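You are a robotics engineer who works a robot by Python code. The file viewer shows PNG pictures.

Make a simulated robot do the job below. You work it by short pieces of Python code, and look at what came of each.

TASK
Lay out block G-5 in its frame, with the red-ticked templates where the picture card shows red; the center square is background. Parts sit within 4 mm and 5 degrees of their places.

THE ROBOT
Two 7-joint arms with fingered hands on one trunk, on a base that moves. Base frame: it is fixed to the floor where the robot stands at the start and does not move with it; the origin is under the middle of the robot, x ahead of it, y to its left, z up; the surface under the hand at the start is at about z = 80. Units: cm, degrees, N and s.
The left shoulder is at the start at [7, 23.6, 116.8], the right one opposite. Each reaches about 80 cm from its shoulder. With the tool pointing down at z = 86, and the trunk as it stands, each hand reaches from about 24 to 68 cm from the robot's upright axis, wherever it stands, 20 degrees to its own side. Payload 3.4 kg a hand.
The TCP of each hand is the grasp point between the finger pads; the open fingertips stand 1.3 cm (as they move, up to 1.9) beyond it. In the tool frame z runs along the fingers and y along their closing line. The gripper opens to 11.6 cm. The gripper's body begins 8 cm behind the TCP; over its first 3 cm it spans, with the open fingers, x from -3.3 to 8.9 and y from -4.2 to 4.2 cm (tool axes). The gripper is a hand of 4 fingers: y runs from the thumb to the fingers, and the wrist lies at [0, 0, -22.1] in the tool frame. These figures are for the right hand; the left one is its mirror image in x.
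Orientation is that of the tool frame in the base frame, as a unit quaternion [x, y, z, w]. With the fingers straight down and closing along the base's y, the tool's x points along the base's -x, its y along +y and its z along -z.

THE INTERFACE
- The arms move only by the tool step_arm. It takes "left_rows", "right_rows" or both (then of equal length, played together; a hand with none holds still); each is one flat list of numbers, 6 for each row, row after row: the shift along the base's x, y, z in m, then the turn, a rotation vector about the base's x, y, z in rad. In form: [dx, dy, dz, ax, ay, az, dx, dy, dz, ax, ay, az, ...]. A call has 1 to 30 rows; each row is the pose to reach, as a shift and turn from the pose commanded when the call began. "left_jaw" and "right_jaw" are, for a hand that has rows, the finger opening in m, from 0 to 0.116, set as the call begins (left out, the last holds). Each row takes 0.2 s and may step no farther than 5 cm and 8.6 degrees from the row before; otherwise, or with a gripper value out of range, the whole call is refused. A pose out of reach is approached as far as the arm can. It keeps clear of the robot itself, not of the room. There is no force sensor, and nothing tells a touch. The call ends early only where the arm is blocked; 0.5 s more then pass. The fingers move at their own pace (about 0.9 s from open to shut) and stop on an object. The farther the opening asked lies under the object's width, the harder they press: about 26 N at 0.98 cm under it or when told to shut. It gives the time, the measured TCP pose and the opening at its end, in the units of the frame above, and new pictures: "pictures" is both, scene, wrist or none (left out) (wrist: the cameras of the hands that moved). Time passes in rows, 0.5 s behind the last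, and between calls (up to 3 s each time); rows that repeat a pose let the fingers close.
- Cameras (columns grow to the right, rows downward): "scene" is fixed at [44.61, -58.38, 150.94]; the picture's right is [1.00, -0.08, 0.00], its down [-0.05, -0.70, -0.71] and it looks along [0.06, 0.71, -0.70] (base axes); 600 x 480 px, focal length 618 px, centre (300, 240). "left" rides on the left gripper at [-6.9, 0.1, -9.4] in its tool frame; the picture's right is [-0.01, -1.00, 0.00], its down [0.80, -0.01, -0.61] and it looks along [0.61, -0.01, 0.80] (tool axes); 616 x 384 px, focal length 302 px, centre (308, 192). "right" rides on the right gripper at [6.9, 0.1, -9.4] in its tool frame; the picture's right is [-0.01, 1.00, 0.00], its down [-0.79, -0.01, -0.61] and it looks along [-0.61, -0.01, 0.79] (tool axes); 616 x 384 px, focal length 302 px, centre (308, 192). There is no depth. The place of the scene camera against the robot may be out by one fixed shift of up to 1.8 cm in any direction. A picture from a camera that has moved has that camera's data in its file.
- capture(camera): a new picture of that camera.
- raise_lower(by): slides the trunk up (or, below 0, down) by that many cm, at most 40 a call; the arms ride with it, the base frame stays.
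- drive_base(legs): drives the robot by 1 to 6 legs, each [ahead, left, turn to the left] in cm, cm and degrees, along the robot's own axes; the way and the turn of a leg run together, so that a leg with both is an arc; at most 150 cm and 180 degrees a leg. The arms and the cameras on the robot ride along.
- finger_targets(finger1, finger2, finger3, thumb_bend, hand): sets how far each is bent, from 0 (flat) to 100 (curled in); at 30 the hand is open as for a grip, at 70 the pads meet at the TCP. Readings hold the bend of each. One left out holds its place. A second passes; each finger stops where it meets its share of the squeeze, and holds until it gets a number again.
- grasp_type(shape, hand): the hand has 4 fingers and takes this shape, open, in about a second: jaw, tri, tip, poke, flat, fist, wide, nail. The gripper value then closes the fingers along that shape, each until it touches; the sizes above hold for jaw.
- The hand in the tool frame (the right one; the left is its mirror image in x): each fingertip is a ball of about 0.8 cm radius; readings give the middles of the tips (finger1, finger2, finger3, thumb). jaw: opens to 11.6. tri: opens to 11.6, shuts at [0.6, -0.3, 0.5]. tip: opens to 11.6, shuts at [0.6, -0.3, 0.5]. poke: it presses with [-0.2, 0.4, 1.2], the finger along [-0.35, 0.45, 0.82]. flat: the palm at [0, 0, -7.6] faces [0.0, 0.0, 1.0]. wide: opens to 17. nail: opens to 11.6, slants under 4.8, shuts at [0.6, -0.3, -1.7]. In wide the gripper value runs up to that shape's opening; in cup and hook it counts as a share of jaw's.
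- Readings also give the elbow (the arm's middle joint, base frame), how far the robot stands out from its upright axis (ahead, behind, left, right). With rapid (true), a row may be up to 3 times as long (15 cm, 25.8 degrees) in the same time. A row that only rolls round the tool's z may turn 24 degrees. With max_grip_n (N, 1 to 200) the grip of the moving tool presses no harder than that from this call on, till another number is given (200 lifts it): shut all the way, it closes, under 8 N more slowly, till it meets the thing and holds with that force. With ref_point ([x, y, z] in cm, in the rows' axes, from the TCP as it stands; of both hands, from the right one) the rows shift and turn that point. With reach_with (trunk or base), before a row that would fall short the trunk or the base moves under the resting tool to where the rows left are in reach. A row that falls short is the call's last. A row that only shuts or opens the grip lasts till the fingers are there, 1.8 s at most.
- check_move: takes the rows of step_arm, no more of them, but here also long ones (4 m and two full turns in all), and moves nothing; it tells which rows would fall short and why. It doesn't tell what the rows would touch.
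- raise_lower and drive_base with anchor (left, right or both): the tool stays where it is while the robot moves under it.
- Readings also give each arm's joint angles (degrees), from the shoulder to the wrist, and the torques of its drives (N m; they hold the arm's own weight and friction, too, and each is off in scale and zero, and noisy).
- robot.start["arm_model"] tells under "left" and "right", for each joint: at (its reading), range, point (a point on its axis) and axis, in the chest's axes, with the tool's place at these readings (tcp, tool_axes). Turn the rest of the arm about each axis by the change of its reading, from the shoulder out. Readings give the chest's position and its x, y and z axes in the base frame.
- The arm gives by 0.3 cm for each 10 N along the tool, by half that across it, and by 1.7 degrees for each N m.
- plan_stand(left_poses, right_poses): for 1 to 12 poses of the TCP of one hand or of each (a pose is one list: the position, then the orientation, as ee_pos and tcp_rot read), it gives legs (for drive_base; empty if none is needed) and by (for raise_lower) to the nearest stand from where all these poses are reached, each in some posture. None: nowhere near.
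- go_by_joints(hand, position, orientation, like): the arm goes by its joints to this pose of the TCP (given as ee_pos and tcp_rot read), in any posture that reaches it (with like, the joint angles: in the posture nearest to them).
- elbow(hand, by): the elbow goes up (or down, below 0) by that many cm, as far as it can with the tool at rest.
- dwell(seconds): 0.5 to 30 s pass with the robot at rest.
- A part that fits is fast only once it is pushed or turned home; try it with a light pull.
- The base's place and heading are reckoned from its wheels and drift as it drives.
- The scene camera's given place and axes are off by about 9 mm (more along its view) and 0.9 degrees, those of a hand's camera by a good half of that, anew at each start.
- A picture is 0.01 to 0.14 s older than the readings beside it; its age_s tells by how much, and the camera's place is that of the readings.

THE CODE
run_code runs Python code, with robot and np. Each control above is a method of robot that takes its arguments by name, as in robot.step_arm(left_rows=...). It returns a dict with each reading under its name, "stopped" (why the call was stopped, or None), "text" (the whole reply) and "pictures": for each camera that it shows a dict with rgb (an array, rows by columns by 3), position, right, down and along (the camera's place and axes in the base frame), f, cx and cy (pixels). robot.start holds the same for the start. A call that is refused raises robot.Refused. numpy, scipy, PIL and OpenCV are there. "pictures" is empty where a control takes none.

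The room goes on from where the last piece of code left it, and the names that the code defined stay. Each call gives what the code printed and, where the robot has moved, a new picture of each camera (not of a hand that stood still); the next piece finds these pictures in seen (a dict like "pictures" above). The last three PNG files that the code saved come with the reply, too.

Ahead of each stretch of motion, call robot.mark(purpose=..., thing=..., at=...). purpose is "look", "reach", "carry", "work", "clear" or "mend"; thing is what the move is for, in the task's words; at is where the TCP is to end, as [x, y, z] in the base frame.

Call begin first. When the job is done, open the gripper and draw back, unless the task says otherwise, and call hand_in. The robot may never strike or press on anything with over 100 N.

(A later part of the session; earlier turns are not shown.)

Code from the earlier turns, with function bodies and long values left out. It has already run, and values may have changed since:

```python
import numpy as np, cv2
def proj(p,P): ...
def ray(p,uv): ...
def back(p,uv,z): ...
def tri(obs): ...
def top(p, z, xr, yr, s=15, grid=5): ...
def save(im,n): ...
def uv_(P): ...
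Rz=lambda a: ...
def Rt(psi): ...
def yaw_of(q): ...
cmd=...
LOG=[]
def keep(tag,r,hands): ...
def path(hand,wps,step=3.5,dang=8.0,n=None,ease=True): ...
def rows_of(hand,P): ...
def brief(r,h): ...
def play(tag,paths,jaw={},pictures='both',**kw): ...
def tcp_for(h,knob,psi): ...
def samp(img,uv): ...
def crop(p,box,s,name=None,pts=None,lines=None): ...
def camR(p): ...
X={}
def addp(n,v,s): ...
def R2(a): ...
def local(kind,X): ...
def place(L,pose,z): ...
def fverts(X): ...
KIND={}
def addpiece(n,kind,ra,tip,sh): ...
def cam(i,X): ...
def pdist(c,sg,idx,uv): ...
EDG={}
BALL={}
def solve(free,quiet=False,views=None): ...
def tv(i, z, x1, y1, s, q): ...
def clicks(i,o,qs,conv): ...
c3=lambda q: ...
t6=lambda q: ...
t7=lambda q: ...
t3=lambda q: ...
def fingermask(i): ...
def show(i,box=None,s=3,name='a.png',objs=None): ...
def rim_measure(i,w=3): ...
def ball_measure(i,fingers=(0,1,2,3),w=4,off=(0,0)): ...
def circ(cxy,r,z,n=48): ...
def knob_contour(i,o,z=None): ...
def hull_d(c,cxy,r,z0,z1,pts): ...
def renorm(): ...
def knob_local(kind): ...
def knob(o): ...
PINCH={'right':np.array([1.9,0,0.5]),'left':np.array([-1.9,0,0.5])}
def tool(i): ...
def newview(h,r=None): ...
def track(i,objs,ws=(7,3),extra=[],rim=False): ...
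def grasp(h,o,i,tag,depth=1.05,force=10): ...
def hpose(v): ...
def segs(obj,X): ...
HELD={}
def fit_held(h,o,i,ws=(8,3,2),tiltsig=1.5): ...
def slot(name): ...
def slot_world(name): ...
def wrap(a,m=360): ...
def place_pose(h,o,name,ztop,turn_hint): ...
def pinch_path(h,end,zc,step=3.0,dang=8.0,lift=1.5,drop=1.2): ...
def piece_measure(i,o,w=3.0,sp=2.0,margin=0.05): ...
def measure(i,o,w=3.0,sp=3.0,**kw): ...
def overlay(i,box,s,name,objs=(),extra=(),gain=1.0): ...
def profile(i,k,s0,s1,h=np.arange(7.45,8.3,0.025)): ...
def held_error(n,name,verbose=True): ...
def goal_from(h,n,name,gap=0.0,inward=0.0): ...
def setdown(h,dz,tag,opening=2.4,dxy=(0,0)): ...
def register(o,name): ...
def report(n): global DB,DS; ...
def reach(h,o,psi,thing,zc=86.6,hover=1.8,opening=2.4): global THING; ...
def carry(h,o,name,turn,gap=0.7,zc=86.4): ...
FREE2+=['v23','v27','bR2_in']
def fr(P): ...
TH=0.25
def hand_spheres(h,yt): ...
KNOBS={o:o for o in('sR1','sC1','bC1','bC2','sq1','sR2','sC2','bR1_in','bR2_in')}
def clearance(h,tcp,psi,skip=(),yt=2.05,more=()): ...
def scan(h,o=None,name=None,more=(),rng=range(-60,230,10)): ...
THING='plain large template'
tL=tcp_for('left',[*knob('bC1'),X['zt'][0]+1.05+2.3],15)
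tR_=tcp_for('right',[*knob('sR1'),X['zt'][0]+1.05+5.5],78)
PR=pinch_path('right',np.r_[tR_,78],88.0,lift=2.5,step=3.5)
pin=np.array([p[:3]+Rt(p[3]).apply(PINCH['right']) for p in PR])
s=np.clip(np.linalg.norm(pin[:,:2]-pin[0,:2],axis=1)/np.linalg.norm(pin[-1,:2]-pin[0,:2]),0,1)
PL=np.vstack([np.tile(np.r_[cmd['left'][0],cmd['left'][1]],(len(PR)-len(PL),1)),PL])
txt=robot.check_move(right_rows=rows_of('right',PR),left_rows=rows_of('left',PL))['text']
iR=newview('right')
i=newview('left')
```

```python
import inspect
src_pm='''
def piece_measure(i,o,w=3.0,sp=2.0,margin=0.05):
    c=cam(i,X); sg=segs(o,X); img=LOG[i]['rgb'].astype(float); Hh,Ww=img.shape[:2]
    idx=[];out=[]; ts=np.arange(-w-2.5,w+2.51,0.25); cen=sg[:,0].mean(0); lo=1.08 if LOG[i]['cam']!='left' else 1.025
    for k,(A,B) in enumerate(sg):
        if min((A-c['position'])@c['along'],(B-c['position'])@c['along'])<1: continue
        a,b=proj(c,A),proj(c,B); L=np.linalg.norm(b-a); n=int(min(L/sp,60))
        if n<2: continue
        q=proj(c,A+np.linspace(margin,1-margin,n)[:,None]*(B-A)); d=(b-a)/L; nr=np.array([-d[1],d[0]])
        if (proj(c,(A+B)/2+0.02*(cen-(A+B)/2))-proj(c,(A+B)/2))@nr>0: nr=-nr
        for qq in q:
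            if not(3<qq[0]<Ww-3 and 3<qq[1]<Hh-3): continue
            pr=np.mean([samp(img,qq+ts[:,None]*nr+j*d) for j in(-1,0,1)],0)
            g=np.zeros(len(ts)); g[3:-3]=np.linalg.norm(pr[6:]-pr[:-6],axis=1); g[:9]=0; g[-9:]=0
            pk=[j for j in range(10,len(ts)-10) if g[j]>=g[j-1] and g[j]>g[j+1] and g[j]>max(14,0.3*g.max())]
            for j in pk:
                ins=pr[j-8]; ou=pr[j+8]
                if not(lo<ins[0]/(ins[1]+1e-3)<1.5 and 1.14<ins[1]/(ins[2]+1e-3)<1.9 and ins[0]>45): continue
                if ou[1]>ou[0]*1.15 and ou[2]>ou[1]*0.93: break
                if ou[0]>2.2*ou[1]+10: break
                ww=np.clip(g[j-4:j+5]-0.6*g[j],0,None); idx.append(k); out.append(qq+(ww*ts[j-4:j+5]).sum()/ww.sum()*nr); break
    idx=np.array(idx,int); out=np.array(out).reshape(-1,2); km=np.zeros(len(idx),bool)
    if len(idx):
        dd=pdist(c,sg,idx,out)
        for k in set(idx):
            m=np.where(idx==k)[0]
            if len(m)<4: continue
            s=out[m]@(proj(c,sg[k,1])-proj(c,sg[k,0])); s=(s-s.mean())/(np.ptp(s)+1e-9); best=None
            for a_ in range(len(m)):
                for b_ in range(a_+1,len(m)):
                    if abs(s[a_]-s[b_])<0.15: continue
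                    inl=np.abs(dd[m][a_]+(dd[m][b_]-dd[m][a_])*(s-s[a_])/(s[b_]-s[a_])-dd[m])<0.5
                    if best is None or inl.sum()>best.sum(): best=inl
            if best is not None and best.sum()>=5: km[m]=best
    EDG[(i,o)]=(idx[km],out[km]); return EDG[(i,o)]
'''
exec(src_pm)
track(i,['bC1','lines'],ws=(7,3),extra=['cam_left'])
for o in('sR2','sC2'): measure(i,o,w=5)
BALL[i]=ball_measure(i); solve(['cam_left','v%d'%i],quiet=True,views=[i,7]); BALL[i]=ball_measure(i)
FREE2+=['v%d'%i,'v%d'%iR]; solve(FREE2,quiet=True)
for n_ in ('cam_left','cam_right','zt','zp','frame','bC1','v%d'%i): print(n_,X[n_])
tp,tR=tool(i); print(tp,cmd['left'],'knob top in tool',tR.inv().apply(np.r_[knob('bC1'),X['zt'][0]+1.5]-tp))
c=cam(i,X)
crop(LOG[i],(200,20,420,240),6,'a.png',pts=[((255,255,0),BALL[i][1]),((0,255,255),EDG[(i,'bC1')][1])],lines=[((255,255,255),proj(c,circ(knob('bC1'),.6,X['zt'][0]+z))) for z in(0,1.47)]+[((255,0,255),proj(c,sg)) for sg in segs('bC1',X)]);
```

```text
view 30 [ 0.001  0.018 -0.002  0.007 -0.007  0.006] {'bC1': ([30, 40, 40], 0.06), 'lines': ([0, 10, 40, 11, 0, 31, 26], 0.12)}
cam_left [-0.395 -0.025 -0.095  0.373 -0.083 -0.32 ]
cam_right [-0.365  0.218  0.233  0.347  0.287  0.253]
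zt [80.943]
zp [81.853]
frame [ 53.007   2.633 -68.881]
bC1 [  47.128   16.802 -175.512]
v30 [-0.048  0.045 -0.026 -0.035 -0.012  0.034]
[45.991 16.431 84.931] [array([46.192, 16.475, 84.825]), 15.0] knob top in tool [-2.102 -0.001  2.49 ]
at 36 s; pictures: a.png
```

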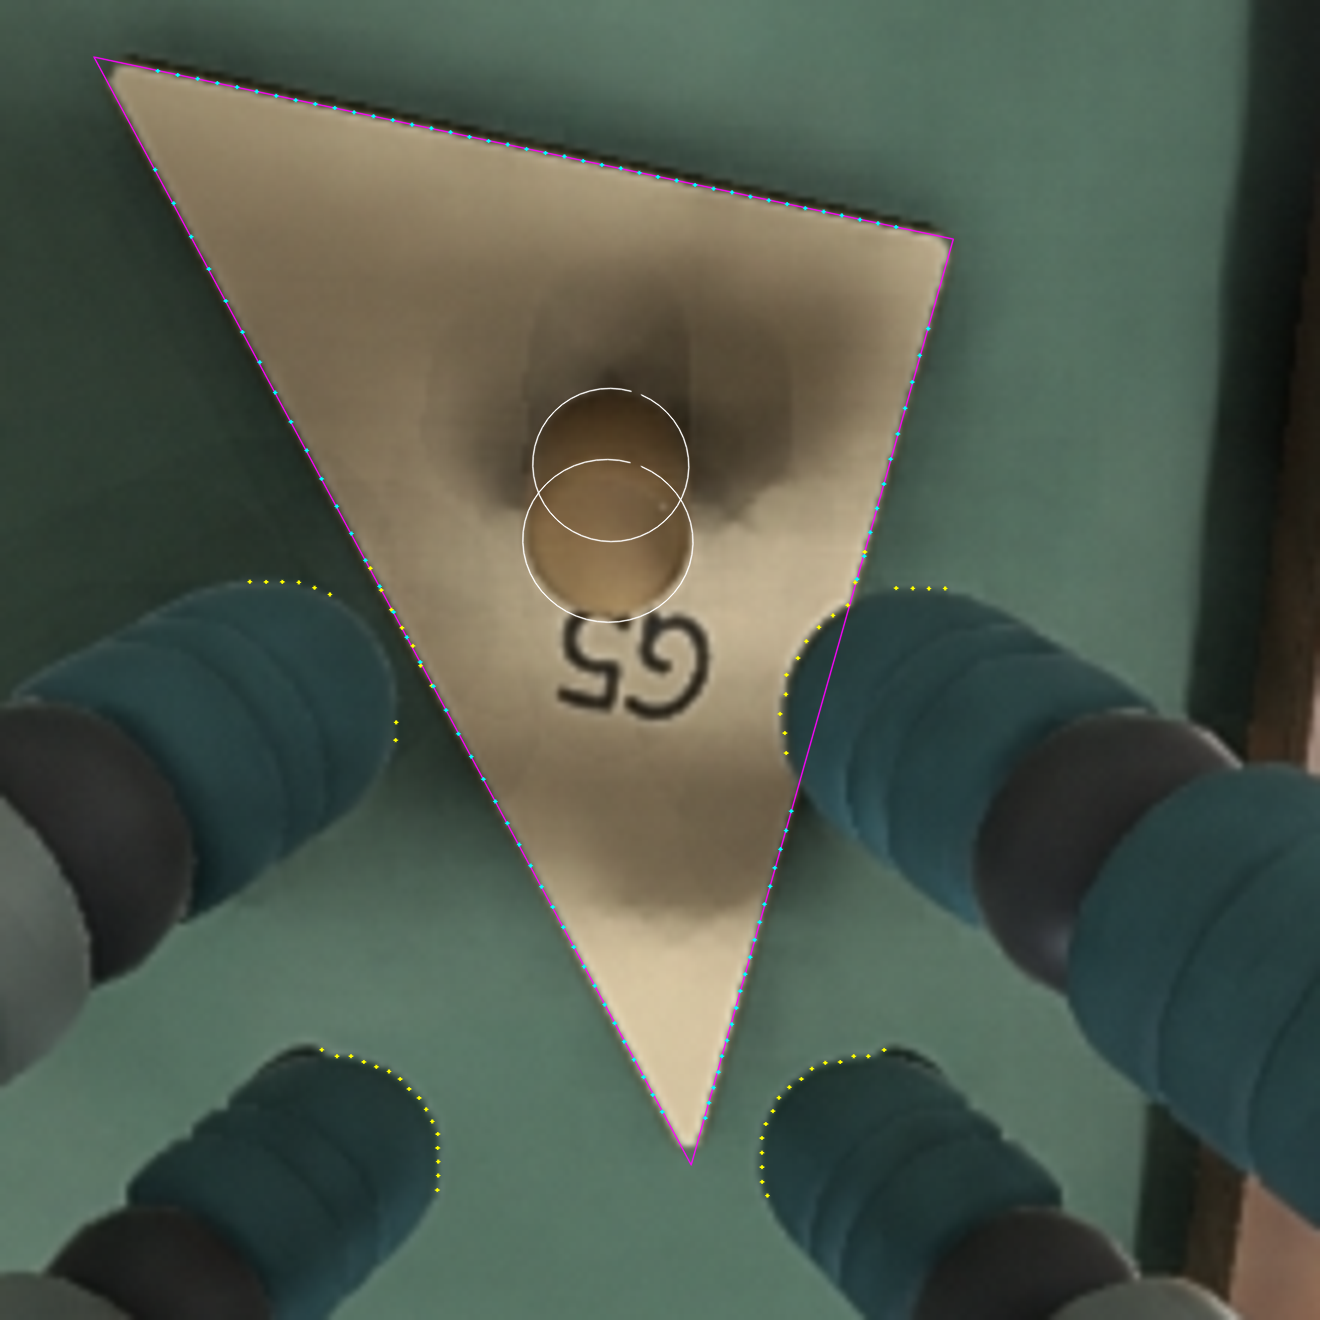

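```python
cen,uv=BALL[i]; c=cam(i,X); sg=segs('bC1',X)
dmin=np.min([np.abs(pdist(c,sg,np.full(len(uv),k),uv)) for k in(0,1)],0); BALL[i]=(cen[dmin>1.2],uv[dmin>1.2])
solve(FREE2,quiet=True); print(X['cam_left'],X['ballr'],X['zt'])
tp,tR=tool(i); print(tp,'knob top in tool',tR.inv().apply(np.r_[knob('bC1'),X['zt'][0]+1.5]-tp))
r=grasp('left','bC1',i,'gripC1',depth=1.05)
i=newview('left'); track(i,['lines','sR2'],ws=(4,2.5)); n=fit_held('left','bC1',i); print(tool(i)[0],X['bC1'])
```

```text
[-0.466 -0.071 -0.073  0.421 -0.118 -0.345] [0.777] [80.97]
[45.958 16.454 84.947] knob top in tool [-2.13  -0.039  2.48 ]
shift [ 0.24  0.01 -2.43]
left t 37.7 stopped None pos [46.21, 16.45, 82.48] cmd [46.43 16.49 82.4 ] yaw 15.06 cmd 15.00 tilt [ 0.14 -0.21] open 2.48
  tips [[-1.92, 2.04, 0.48], [1.83, 1.99, 0.39], [1.89, -1.96, 0.44], [-1.85, -1.99, 0.43]] bend [62.0, 62.0, 62.0, 61.0]
  joints [65.7, 49.3, -84.8, 116.6, -110.1, 85.0, -27.6] elbow [23.61, 37.14, 107.95] chest [14.79, -11.78, 116.34]
left t 39.2 stopped None pos [46.18, 16.43, 82.46] cmd [46.43 16.49 82.4 ] yaw 15.06 cmd 15.00 tilt [ 0.14 -0.21] open 0.5
  tips [[-1.86, 1.24, 0.41], [1.79, 0.8, 0.43], [1.86, -0.51, 0.54], [-1.9, -1.2, 0.48]] bend [67.0, 70.0, 71.0, 67.0]
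  joints [65.7, 49.4, -84.8, 116.7, -110.2, 85.0, -27.6] elbow [23.61, 37.14, 107.95] chest [14.79, -11.78, 116.34]
view 32 [-0.006  0.039 -0.032  0.038  0.038  0.004] {'lines': ([0, 4, 40, 10, 0, 18, 15], 0.1), 'sR2': ([0, 24], 0.11)}
h_bC1_32 [  47.17   16.68 -175.64   80.97    0.3     0.18] sd [0.01 0.01 0.17 0.02 0.69 0.39] [19 26 60] rms 0.06 knob in tool [-1.87 -0.04  0.43] yaw-tool 169.36
[46.246 16.391 82.449] [  47.132   16.797 -175.529]
at 39 s; pictures: scene, left
```

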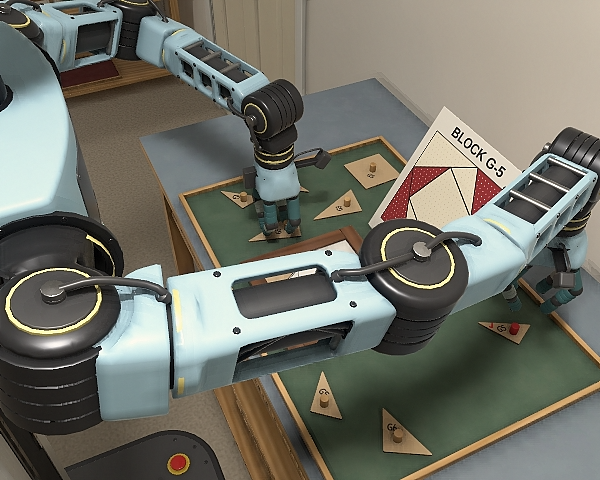

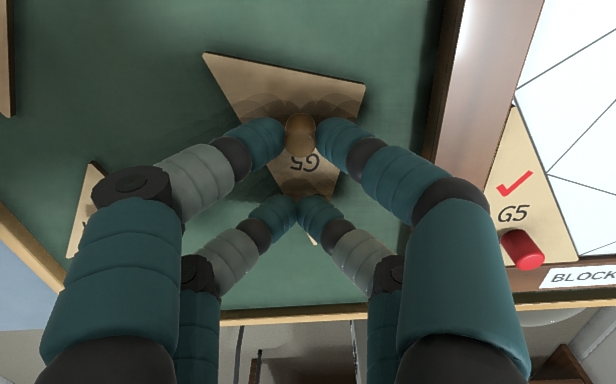

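```python
r=carry('left','bC1','TL',106,gap=0.75)
i=newview('left'); track(i,['lines','bR1_in','bC2'],ws=(7,3)); n=fit_held('left','bC1',i); held_error(n,'TL'); print(tool(i)[0])
overlay(i,(60,0,616,330),3,'a.png',gain=1.4);
```

```text
20 [ 57.164   8.24   84.363 121.746] every row is in reach
left t 43.8 stopped None pos [57.03, 8.05, 84.42] cmd [57.16  8.24 84.36] yaw 121.85 cmd 121.75 tilt [ 0.14 -0.21] open 0.59
  tips [[-1.94, 1.16, 0.47], [1.9, 0.66, 0.44], [1.92, -0.36, 0.35], [-1.9, -1.23, 0.43]] bend [68.0, 71.0, 72.0, 66.0]
  joints [64.9, 20.6, -75.7, 89.4, -113.6, 93.9, 76.8] elbow [33.21, 27.7, 105.46] chest [14.81, -11.88, 116.25]
view 34 [ 0.147  0.124 -0.021 -0.026  0.002  0.044] {'lines': ([0, 18, 40, 0, 5, 40, 23, 10], 0.13), 'bR1_in': ([21, 16, 29], 0.16)}
h_bC1_34 [ 56.62   8.88 -67.92  82.99   0.07   0.7 ] sd [0.01 0.01 0.16 0.02 0.54 0.55] [22 24 60] rms 0.08 knob in tool [-1.87 -0.05  0.4 ] yaw-tool 170.21
to slot [0.007 0.163] (frame [-0.15   0.065] ) dyaw -0.97 corners in frame [[-7.56, 7.58], [1.46, 7.73], [-7.46, 1.55]] bottom over paper [0.85 0.8  0.92]
[57.154  8.074 84.449]
at 44 s; pictures: scene, left, a.png
```

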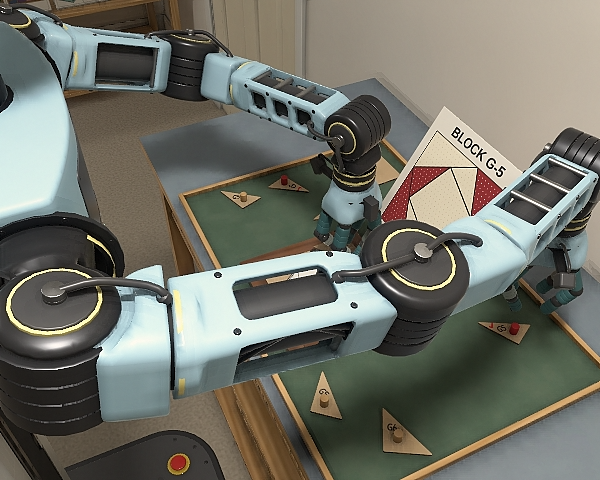

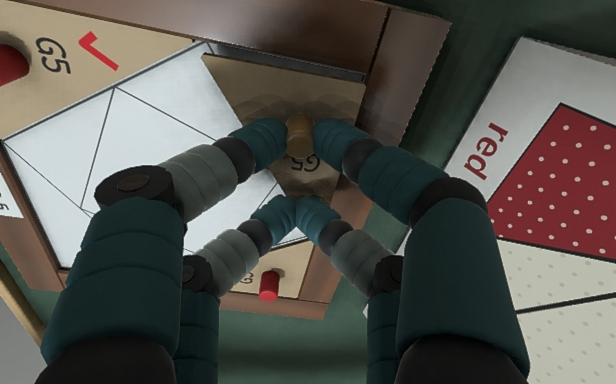

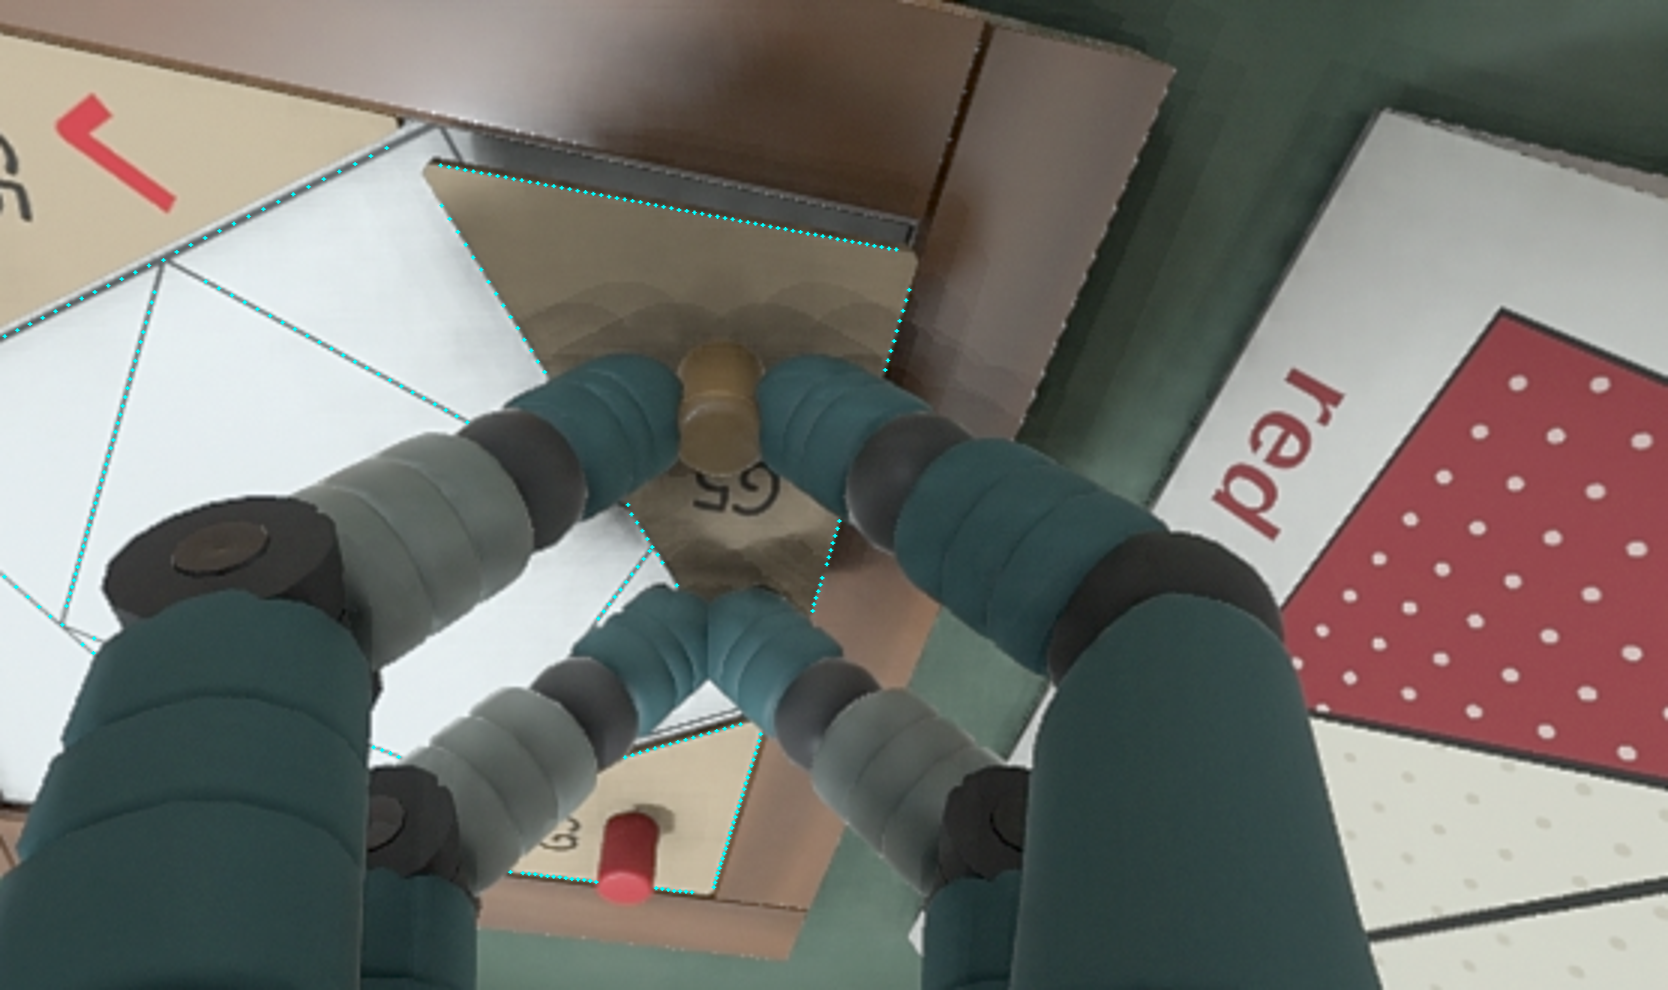

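```python
FREE2+=['v32','v%d'%i]; solve(FREE2,quiet=True)
for n_ in ('cam_left','cam_right','zt','zp','zin','frame','v%d'%i): print(n_,X[n_])
n=fit_held('left','bC1',i,tiltsig=0.7); held_error(n,'TL'); report('bR1_in')
P=np.array([goal_from('left',n,'TL',0.4,0.08),goal_from('left',n,'TL',0.1,0.07),goal_from('left',n,'TL',0.02,-0.01)])
r=play('setTL',{'left':P})
i=newview('left'); track(i,['lines','bR1_in'],ws=(5,2.5)); n=fit_held('left','bC1',i,tiltsig=0.7); held_error(n,'TL'); print(tool(i)[0])
overlay(i,(130,20,430,280),5,'a.png',gain=1.6);
```

```text
cam_left [-0.388 -0.074 -0.055  0.418 -0.1   -0.363]
cam_right [-0.366  0.206  0.237  0.348  0.302  0.23 ]
zt [80.97]
zp [81.878]
zin [82.158]
frame [ 53.008   2.632 -68.896]
v34 [ 0.099  0.068 -0.023 -0.016 -0.006  0.036]
h_bC1_34 [ 56.62   8.88 -67.95  82.99   0.08   0.69] sd [0.01 0.01 0.13 0.02 0.43 0.44] [22 24 60] rms 0.08 knob in tool [-1.88 -0.04  0.39] yaw-tool 170.18
to slot [0.005 0.164] (frame [-0.151  0.064] ) dyaw -0.95 corners in frame [[-7.56, 7.58], [1.45, 7.73], [-7.46, 1.56]] bottom over paper [0.86 0.81 0.93]
bR1_in TR off nominal (frame axes) [0.083 0.075] deg -0.09 [[7.68, 7.66], [7.66, -1.36], [1.65, 7.67]]
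left t 45.1 stopped None pos [57.09, 8.23, 83.56] cmd [57.15  8.4  83.51] yaw 120.92 cmd 120.80 tilt [ 0.09 -0.31] open 0.59
  tips [[-1.94, 1.16, 0.47], [1.9, 0.66, 0.44], [1.92, -0.36, 0.35], [-1.9, -1.23, 0.43]] bend [68.0, 71.0, 72.0, 66.0]
  joints [64.3, 20.8, -76.2, 89.1, -114.1, 93.0, 75.5] elbow [33.19, 27.85, 105.3] chest [14.81, -11.9, 116.25]
view 36 [ 0.151  0.012 -0.021 -0.03  -0.043  0.03 ] {'lines': ([12, 17, 40, 0, 0, 40, 20], 0.12), 'bR1_in': ([26, 23, 30], 0.13)}
h_bC1_36 [ 56.55   8.98 -69.2   82.21  -0.36   0.96] sd [0.01 0.01 0.15 0.02 0.45 0.49] [15 22 60] rms 0.15 knob in tool [-1.86 -0.05  0.37] yaw-tool 169.95
to slot [0.058 0.05 ] (frame [-0.025  0.072] ) dyaw 0.31 corners in frame [[-7.64, 7.62], [1.38, 7.57], [-7.67, 1.59]] bottom over paper [0.05 0.05 0.15]
[57.075  8.186 83.634]
at 45 s; pictures: scene, left, a.png
```

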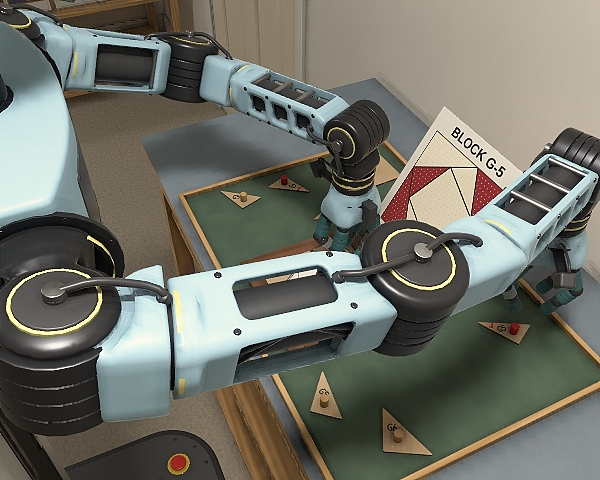

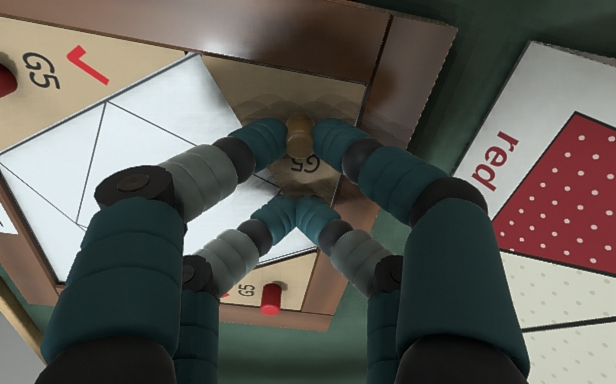

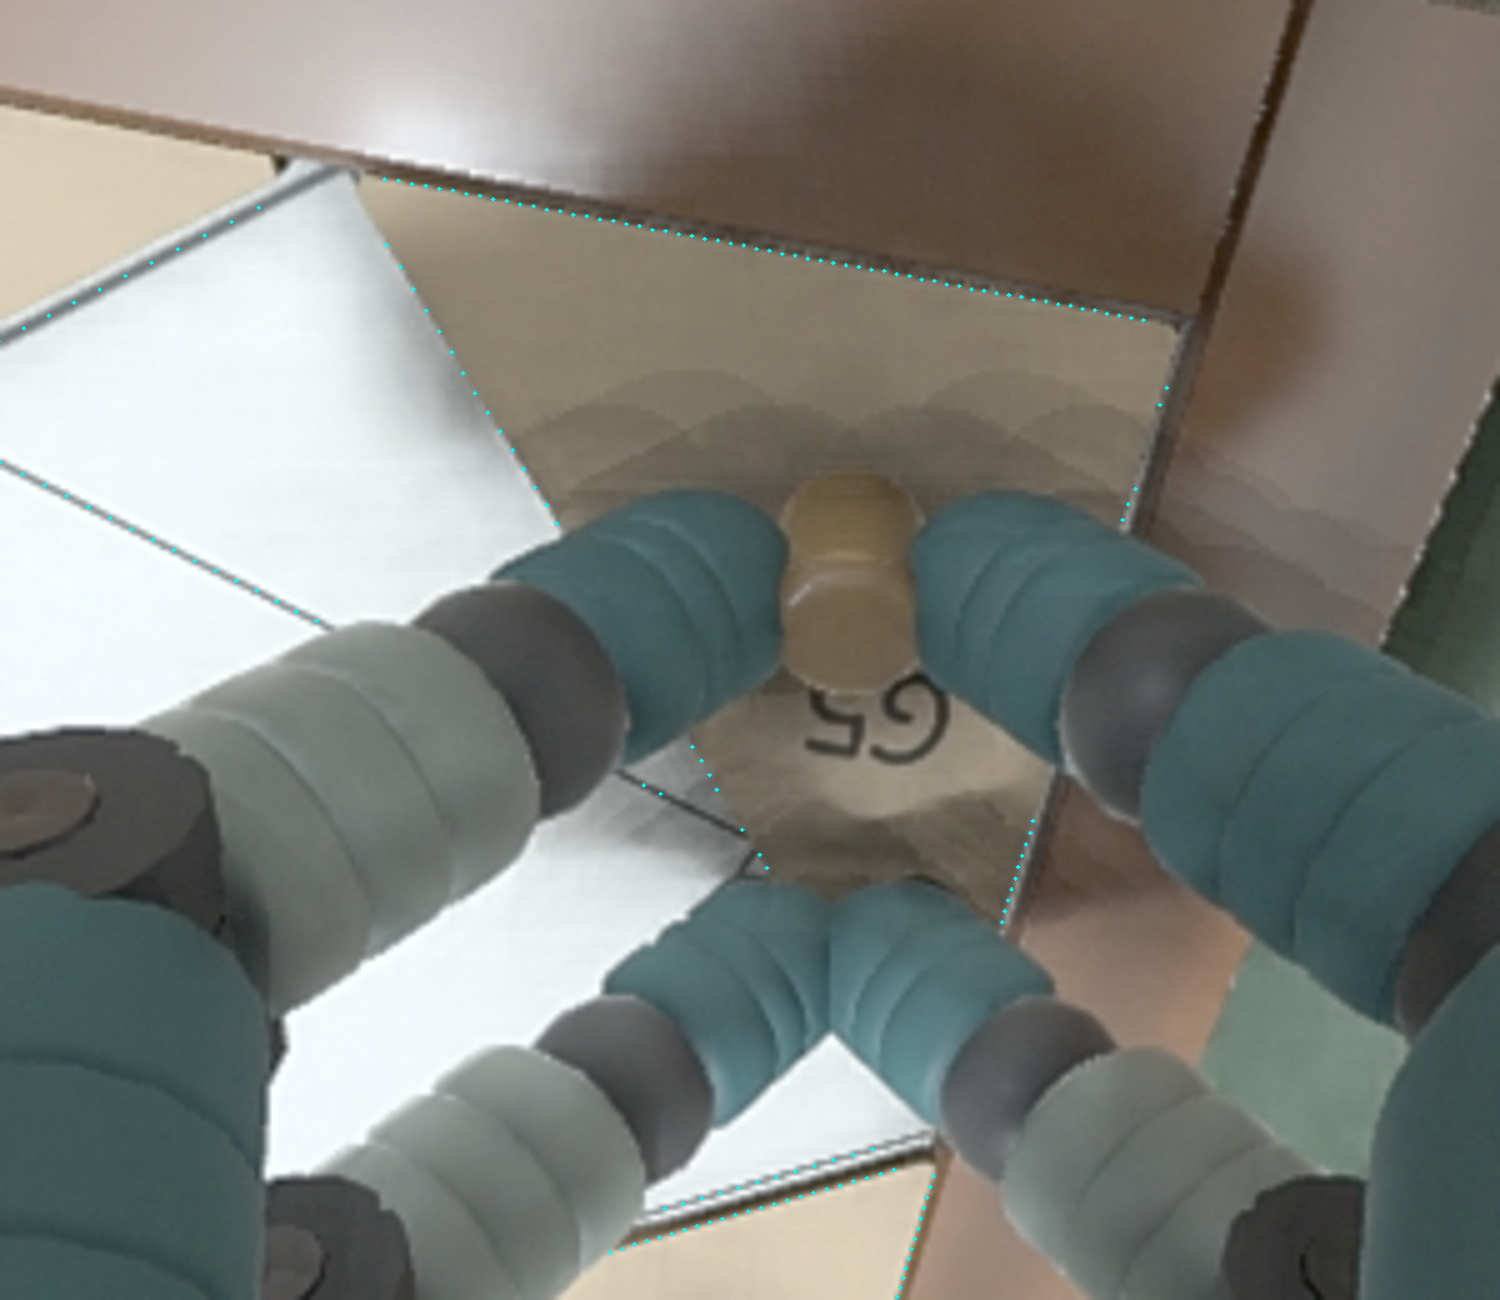

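```python
def finish(h,o,n,name,gain=1.2,gap=-0.02,objs=('lines',),opening=2.3):
    g=goal_from(h,n,name,gap); d,dy,_=held_error(n,name,False); g[:2]+=(gain-1)*d
    play('home'+name,{h:np.array([g])},pictures=None)
    robot.mark(purpose='clear',thing=THING,at=[float(x) for x in (cmd[h][0]+[0,0,3]).round(1)])
    r=play('rel'+name,{h:np.array([g])},jaw={h:opening})
    return after_release(h,o,name,objs)
def after_release(h,o,name,objs):
    i=newview(h); track(i,list(objs),ws=(5,2.5)); m=register(o,name)
    for w in(4,2): measure(i,m,w); solve([m],quiet=True,views=[i])
    report(m); print('rms',np.sqrt(np.mean(pdist(cam(i,X),segs(m,X),*EDG[(i,m)])**2)))
    fit_held(h,o,i,tiltsig=1.0); HELD.pop(h); KNOBS.pop(o); KNOBS[m]=m; FREE2.extend(['v%d'%i,m]); print('zin',X['zin'])
    return i
i=finish('left','bC1',n,'TL',objs=('lines','bR1_in'))
overlay(i,(130,20,430,280),4,'a.png',gain=1.6);
```

```text
left t 45.6 stopped None pos [56.97, 8.22, 83.58] cmd [57.23  8.47 83.41] yaw 120.92 cmd 121.10 tilt [-0.01 -0.26] open 0.55
  tips [[-1.94, 1.16, 0.47], [1.9, 0.66, 0.44], [1.92, -0.36, 0.35], [-1.77, -1.18, 0.38]] bend [68.0, 71.0, 72.0, 67.0]
  joints [64.2, 20.8, -76.3, 88.7, -114.1, 92.8, 75.2] elbow [33.16, 27.51, 105.32] chest [14.74, -11.9, 116.23]
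left t 47.1 stopped None pos [57.06, 8.38, 83.43] cmd [57.23  8.47 83.41] yaw 120.92 cmd 121.10 tilt [ 0.14 -0.21] open 2.4
  tips [[-1.9, 1.95, 0.38], [1.89, 1.93, 0.42], [1.88, -1.98, 0.39], [-1.84, -1.87, 0.34]] bend [62.0, 62.0, 62.0, 62.0]
  joints [64.2, 20.9, -76.2, 88.8, -114.1, 92.8, 75.1] elbow [33.19, 27.77, 104.95] chest [14.79, -11.82, 116.23]
view 38 [ 0.117 -0.006 -0.046  0.001 -0.025  0.055] {'lines': ([16, 14, 39, 14, 0, 21, 23], 0.13), 'bR1_in': ([35, 37, 30], 0.14)}
bC1_in TL off nominal (frame axes) [-0.055  0.076] deg -0.01 [[-7.64, 7.67], [1.37, 7.66], [-7.64, 1.64]]
rms 0.2360574179626864
h_bC1_38 [ 56.63   8.98 -69.    82.1   -0.48   0.44] sd [0.01 0.01 0.1  0.02 0.38 0.43] [34 42 60] rms 0.15 knob in tool [-1.71  0.05  0.4 ] yaw-tool 170.16
zin [82.158]
at 47 s; pictures: scene, left, a.png
```

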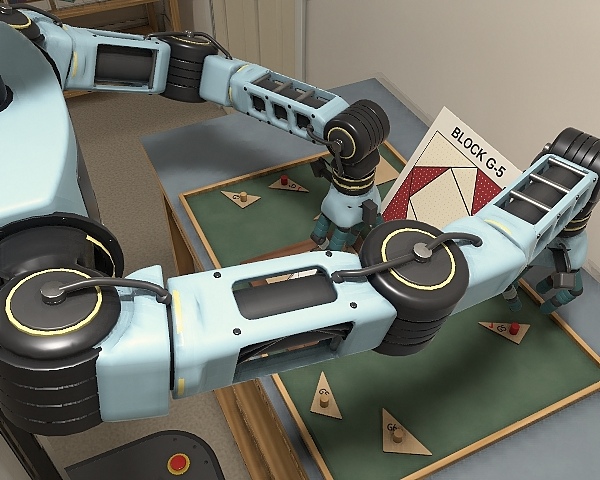

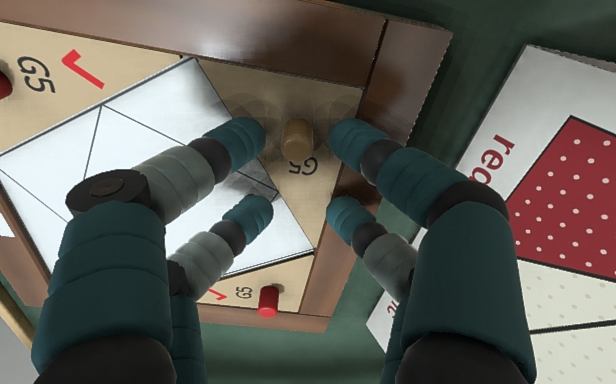

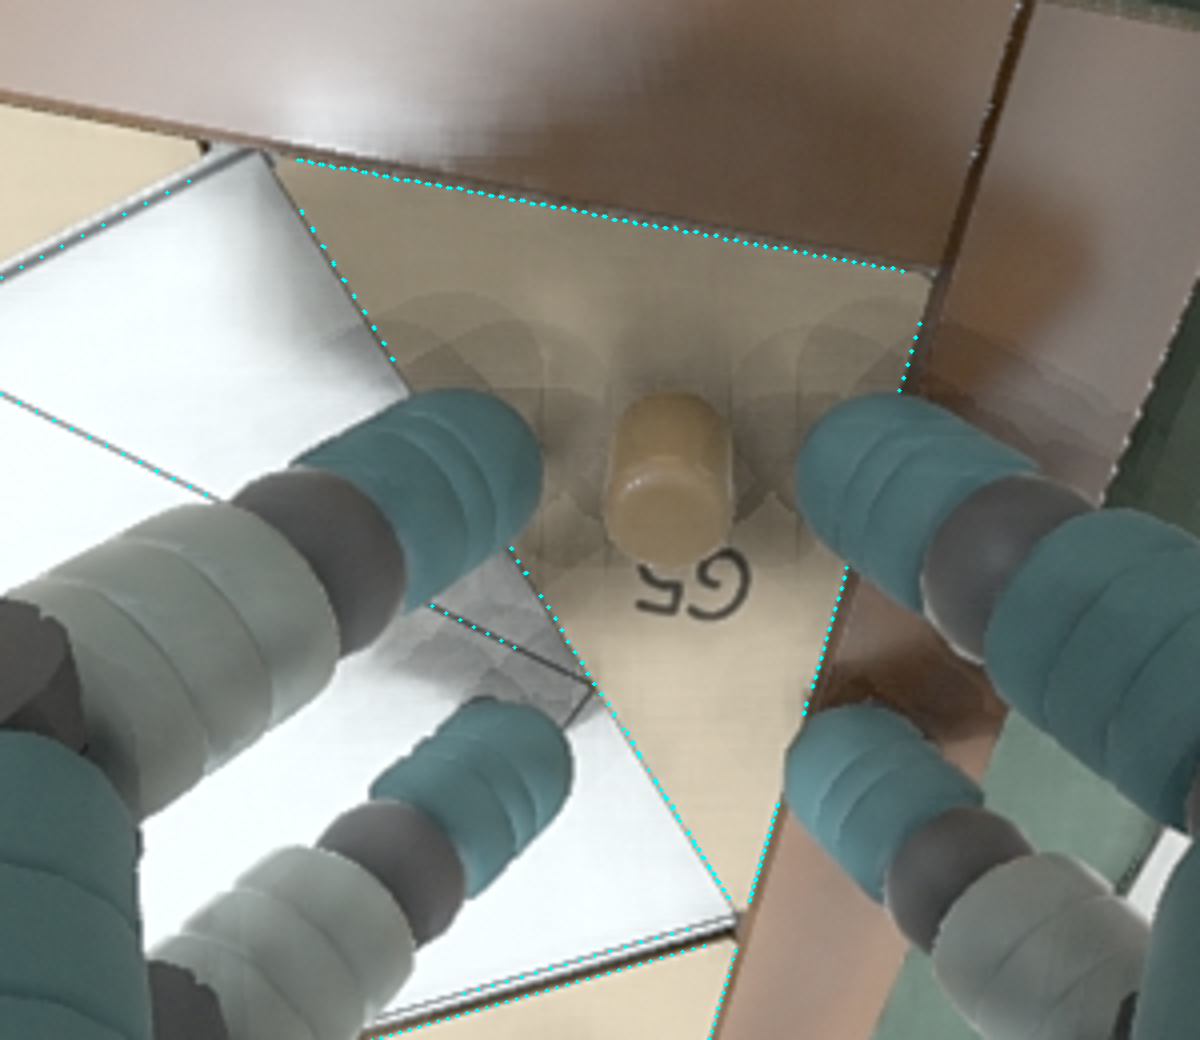

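```python
def pathclear(h,P,skip=(),yt=2.05):
    cs=[clearance(h,p[:3],p[3],skip=skip,yt=yt) for p in P]
    return {k:round(float(min(c[k] for c in cs)),1) for k in cs[0] if min(c[k] for c in cs)<2.5}
def reach(h,o,psi,thing,zc=86.4,hover=1.8,opening=2.4,extra=None):
    global THING; THING=thing
    t=tcp_for(h,[*knob(o),X['zt'][0]+1.05+hover],psi); P=pinch_path(h,np.r_[t,psi],zc,lift=0.8)
    pc=pathclear(h,P); pg=clearance(h,t-[0,0,hover],psi,skip=(o,)); print(pc,{k:round(float(v),1) for k,v in pg.items() if v<2})
    txt=robot.check_move(**{h+'_rows':rows_of(h,P)})['text']; print(len(P),txt.split('\n')[0])
    if not txt.startswith('every row') or pc.get('card',9)<0.8: print(txt); return None
    robot.mark(purpose='reach',thing=thing,at=[float(x) for x in (t-[0,0,hover]).round(1)])
    HELD.pop(h,None)
    return play('pre_'+o,{h:P,**(extra or {})},jaw={h:opening})
def knob_check(h,o,objs,name='a.png'):
    i=newview(h); track(i,[o]+objs,ws=(7,3)); 
    FREE2.append('v%d'%i); solve(['v%d'%i,o],quiet=True,views=[j for (j,oo) in EDG if oo==o])
    tp,tR=tool(i); print(tp,cmd[h][0],'knob top in tool',tR.inv().apply(np.r_[knob(o),X['zt'][0]+1.5]-tp))
    c=cam(i,X); overlay(i,(140,0,480,260),3,name,extra=[circ(knob(o),.6,X['zt'][0]+z) for z in(0,1.47)]); return i
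r=reach('left','bC2',130,'second plain large template')
if r: i=knob_check('left','bC2',['bC1_in','lines'])
```

```text
{'frame': 0.5, 'card': 1.1, 'bC2': 1.2, 'bC1_in': 0.5} {'frame': 1.4, 'card': 1.6, 'stand': 1.6}
11 every row is in reach
left t 49.8 stopped None pos [59.93, 20.62, 84.41] cmd [60.12 20.57 84.32] yaw 130.20 cmd 130.00 tilt [ 0.01 -0.26] open 2.48
  tips [[-1.9, 1.95, 0.38], [1.98, 2.06, 0.54], [1.9, -1.98, 0.49], [-1.83, -2.0, 0.43]] bend [62.0, 62.0, 61.0, 61.0]
  joints [66.4, 29.6, -72.1, 78.7, -111.2, 91.0, 65.7] elbow [31.26, 31.24, 107.26] chest [14.84, -11.75, 116.23]
view 40 [ 0.132 -0.057 -0.043 -0.025 -0.028 -0.113] {'bC2': ([30, 40, 26], 0.07), 'bC1_in': ([0, 7, 7], 0.12), 'lines': ([0, 8, 8, 0, 15, 0, 17], 0.07)}
[60.005 20.534 84.291] [60.119 20.567 84.32 ] knob top in tool [-1.858 -0.11   1.818]
at 50 s; pictures: scene, left, a.png
```

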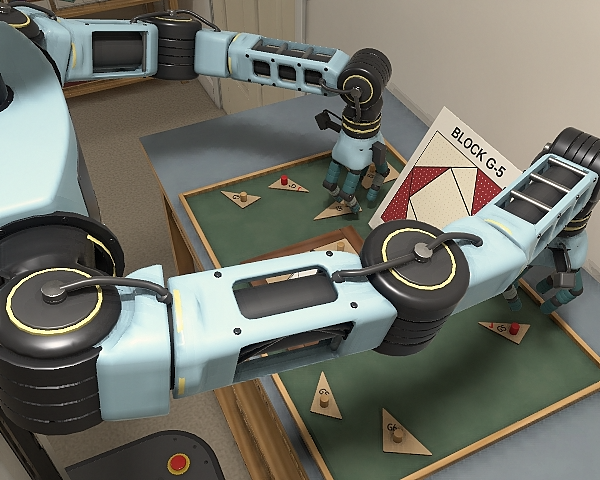

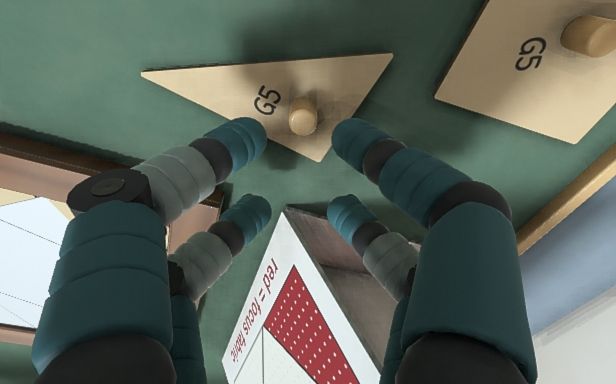

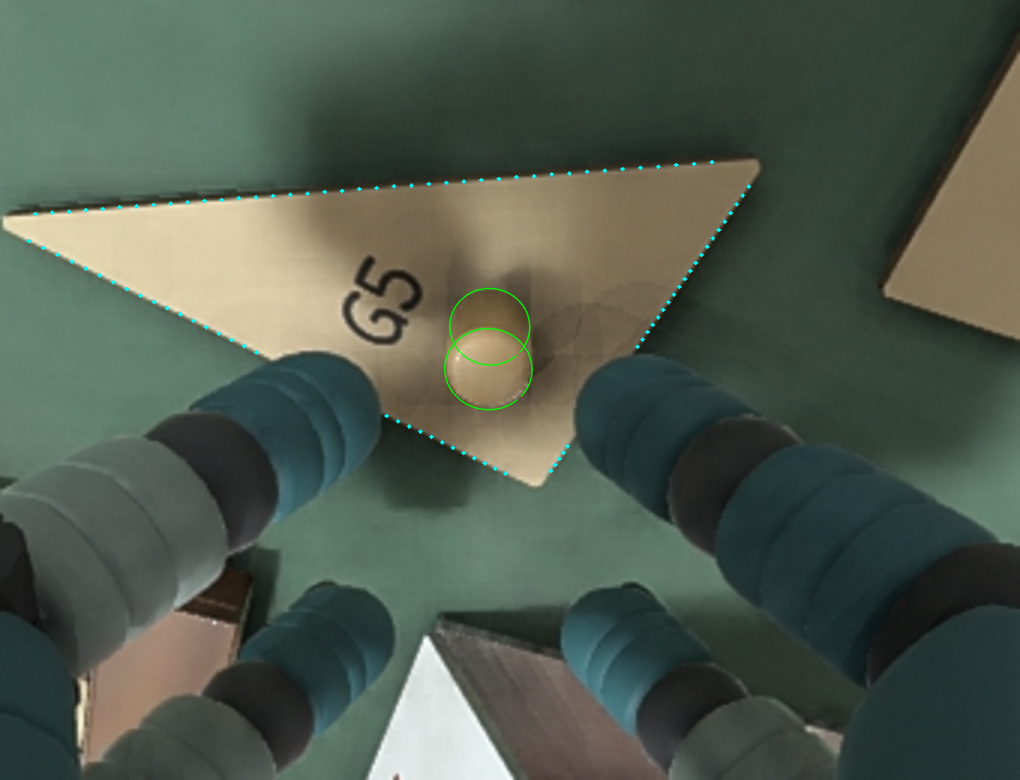

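```python
def carry(h,o,name,turn,gap=0.7,zc=86.3,bow=None):
    end=place_pose(h,o,name,X['zp'][0]+TH+gap,turn); P=pinch_path(h,end,zc)
    if bow is not None:
        pin=np.array([p[:3]+Rt(p[3]).apply(PINCH[h]) for p in P]); s=np.clip(np.linalg.norm(pin[:,:2]-pin[0,:2],axis=1)/np.linalg.norm(pin[-1,:2]-pin[0,:2]),0,1)
        P[:,:2]+=np.outer(np.sin(np.pi*s),R2(X['frame'][2])@np.array(bow))
    pc=pathclear(h,P,skip=(o,),yt=1.3)
    L=local(KIND[o],X); L=np.vstack([L+(np.roll(L,-1,0)-L)*t for t in np.linspace(0,1,6)]); Lt=HELD[h][0].apply(np.c_[L,np.zeros(len(L))])+HELD[h][1]
    F=fr(np.vstack([p[:3]+Rt(p[3]).apply(Lt) for p in P])); e=np.array([0,11.35,20.06]); e/=np.linalg.norm(e); q=F-[0,13.5,81.06]
    dcard=np.hypot(np.maximum(np.abs(q[:,0])-10.2,0),np.maximum(-(q@np.array([0,e[2],-e[1]])),0)).min()
    txt=robot.check_move(**{h+'_rows':rows_of(h,P)})['text']; print(len(P),end,txt.split('\n')[0],pc,'piece-card %.1f'%dcard)
    if not txt.startswith('every row') or pc.get('card',9)<0.8 or dcard<0.8: print(txt); return None
    robot.mark(purpose='carry',thing=THING,at=[float(x) for x in (end[:3]-[0,0,gap]).round(1)])
    return play('over_'+name,{h:P})
r=grasp('left','bC2',i,'gripC2',depth=1.07)
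i=newview('left'); track(i,['lines','sq1'],ws=(4,2.5)); n=fit_held('left','bC2',i); print(tool(i)[0],X['bC2'])
kn=HELD['left'][1]+HELD['left'][0].apply(np.r_[knob_local('big'),1.05])
if np.linalg.norm(kn-PINCH['left'])<0.45:
    r=carry('left','bC2','BR',-80)
    if r:
        i=newview('left'); track(i,['lines','bR2_in'],ws=(7,3)); n=fit_held('left','bC2',i); held_error(n,'BR'); print(tool(i)[0])
        overlay(i,(60,0,616,330),3,'a.png',gain=1.4);
```

```text
shift [ 0.11  0.04 -1.75]
left t 51.0 stopped None pos [60.16, 20.51, 82.54] cmd [60.23 20.61 82.57] yaw 130.20 cmd 130.00 tilt [ 0.16 -0.2 ] open 2.48
  tips [[-1.9, 1.95, 0.38], [1.98, 2.06, 0.54], [1.9, -1.98, 0.49], [-1.83, -2.0, 0.43]] bend [62.0, 62.0, 61.0, 61.0]
  joints [65.2, 28.8, -72.9, 76.9, -112.1, 89.0, 65.0] elbow [31.04, 30.84, 106.32] chest [14.84, -11.76, 116.23]
left t 52.4 stopped None pos [60.17, 20.5, 82.53] cmd [60.23 20.61 82.57] yaw 130.20 cmd 130.00 tilt [ 0.16 -0.2 ] open 0.56
  tips [[-1.88, 1.05, 0.45], [1.91, 0.71, 0.39], [1.93, -0.36, 0.34], [-1.83, -1.23, 0.4]] bend [68.0, 71.0, 72.0, 67.0]
  joints [65.2, 28.8, -72.9, 76.9, -112.1, 89.0, 65.0] elbow [31.09, 30.82, 106.44] chest [14.84, -11.76, 116.23]
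view 42 [ 0.05   0.005 -0.009 -0.022 -0.033 -0.003] {'lines': ([0, 0, 0, 0, 15, 0, 18], 0.07), 'sq1': ([0, 0, 40, 19], 0.05)}
h_bC2_42 [  58.09   21.77 -168.46   80.94   -0.38    0.27] sd [0.03 0.01 0.29 0.03 1.02 0.39] [42 60 37] rms 0.08 knob in tool [-1.97 -0.04  0.62] yaw-tool 61.41
[60.203 20.516 82.612] [  58.024   21.763 -168.963]
17 [48.516 -6.062 84.498 49.692] every row is in reach {'frame': 1.0, 'card': 1.5, 'stand': 1.7, 'bC1_in': 1.4} piece-card 3.0
left t 56.5 stopped None pos [48.41, -6.33, 84.45] cmd [48.52 -6.06 84.5 ] yaw 49.54 cmd 49.69 tilt [-0.16 -0.2 ] open 0.58
  tips [[-1.88, 1.05, 0.45], [1.91, 0.71, 0.39], [1.93, -0.36, 0.34], [-1.84, -1.12, 0.39]] bend [68.0, 71.0, 72.0, 67.0]
  joints [67.4, 7.2, -87.5, 101.3, -112.2, 93.8, 32.4] elbow [36.17, 22.04, 105.75] chest [14.76, -11.85, 116.27]
view 44 [ 0.062  0.024  0.03  -0.11   0.074  0.082] {'lines': ([0, 39, 5, 0, 14, 10], 0.18), 'bR2_in': ([0, 10, 35], 0.08)}
h_bC2_44 [ 49.26  -3.99 111.21  82.83  -0.62   0.2 ] sd [0.01 0.02 0.28 0.04 0.26 1.07] [39 60 34] rms 0.12 knob in tool [-1.95 -0.05  0.64] yaw-tool 61.55
to slot [0.144 0.22 ] (frame [-0.154  0.214] ) dyaw -0.10 corners in frame [[7.84, -7.89], [-1.18, -7.9], [7.83, -1.86]] bottom over paper [0.74 0.66 0.7 ]
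[48.372 -6.249 84.527]
at 56 s; pictures: scene, left, a.png
```

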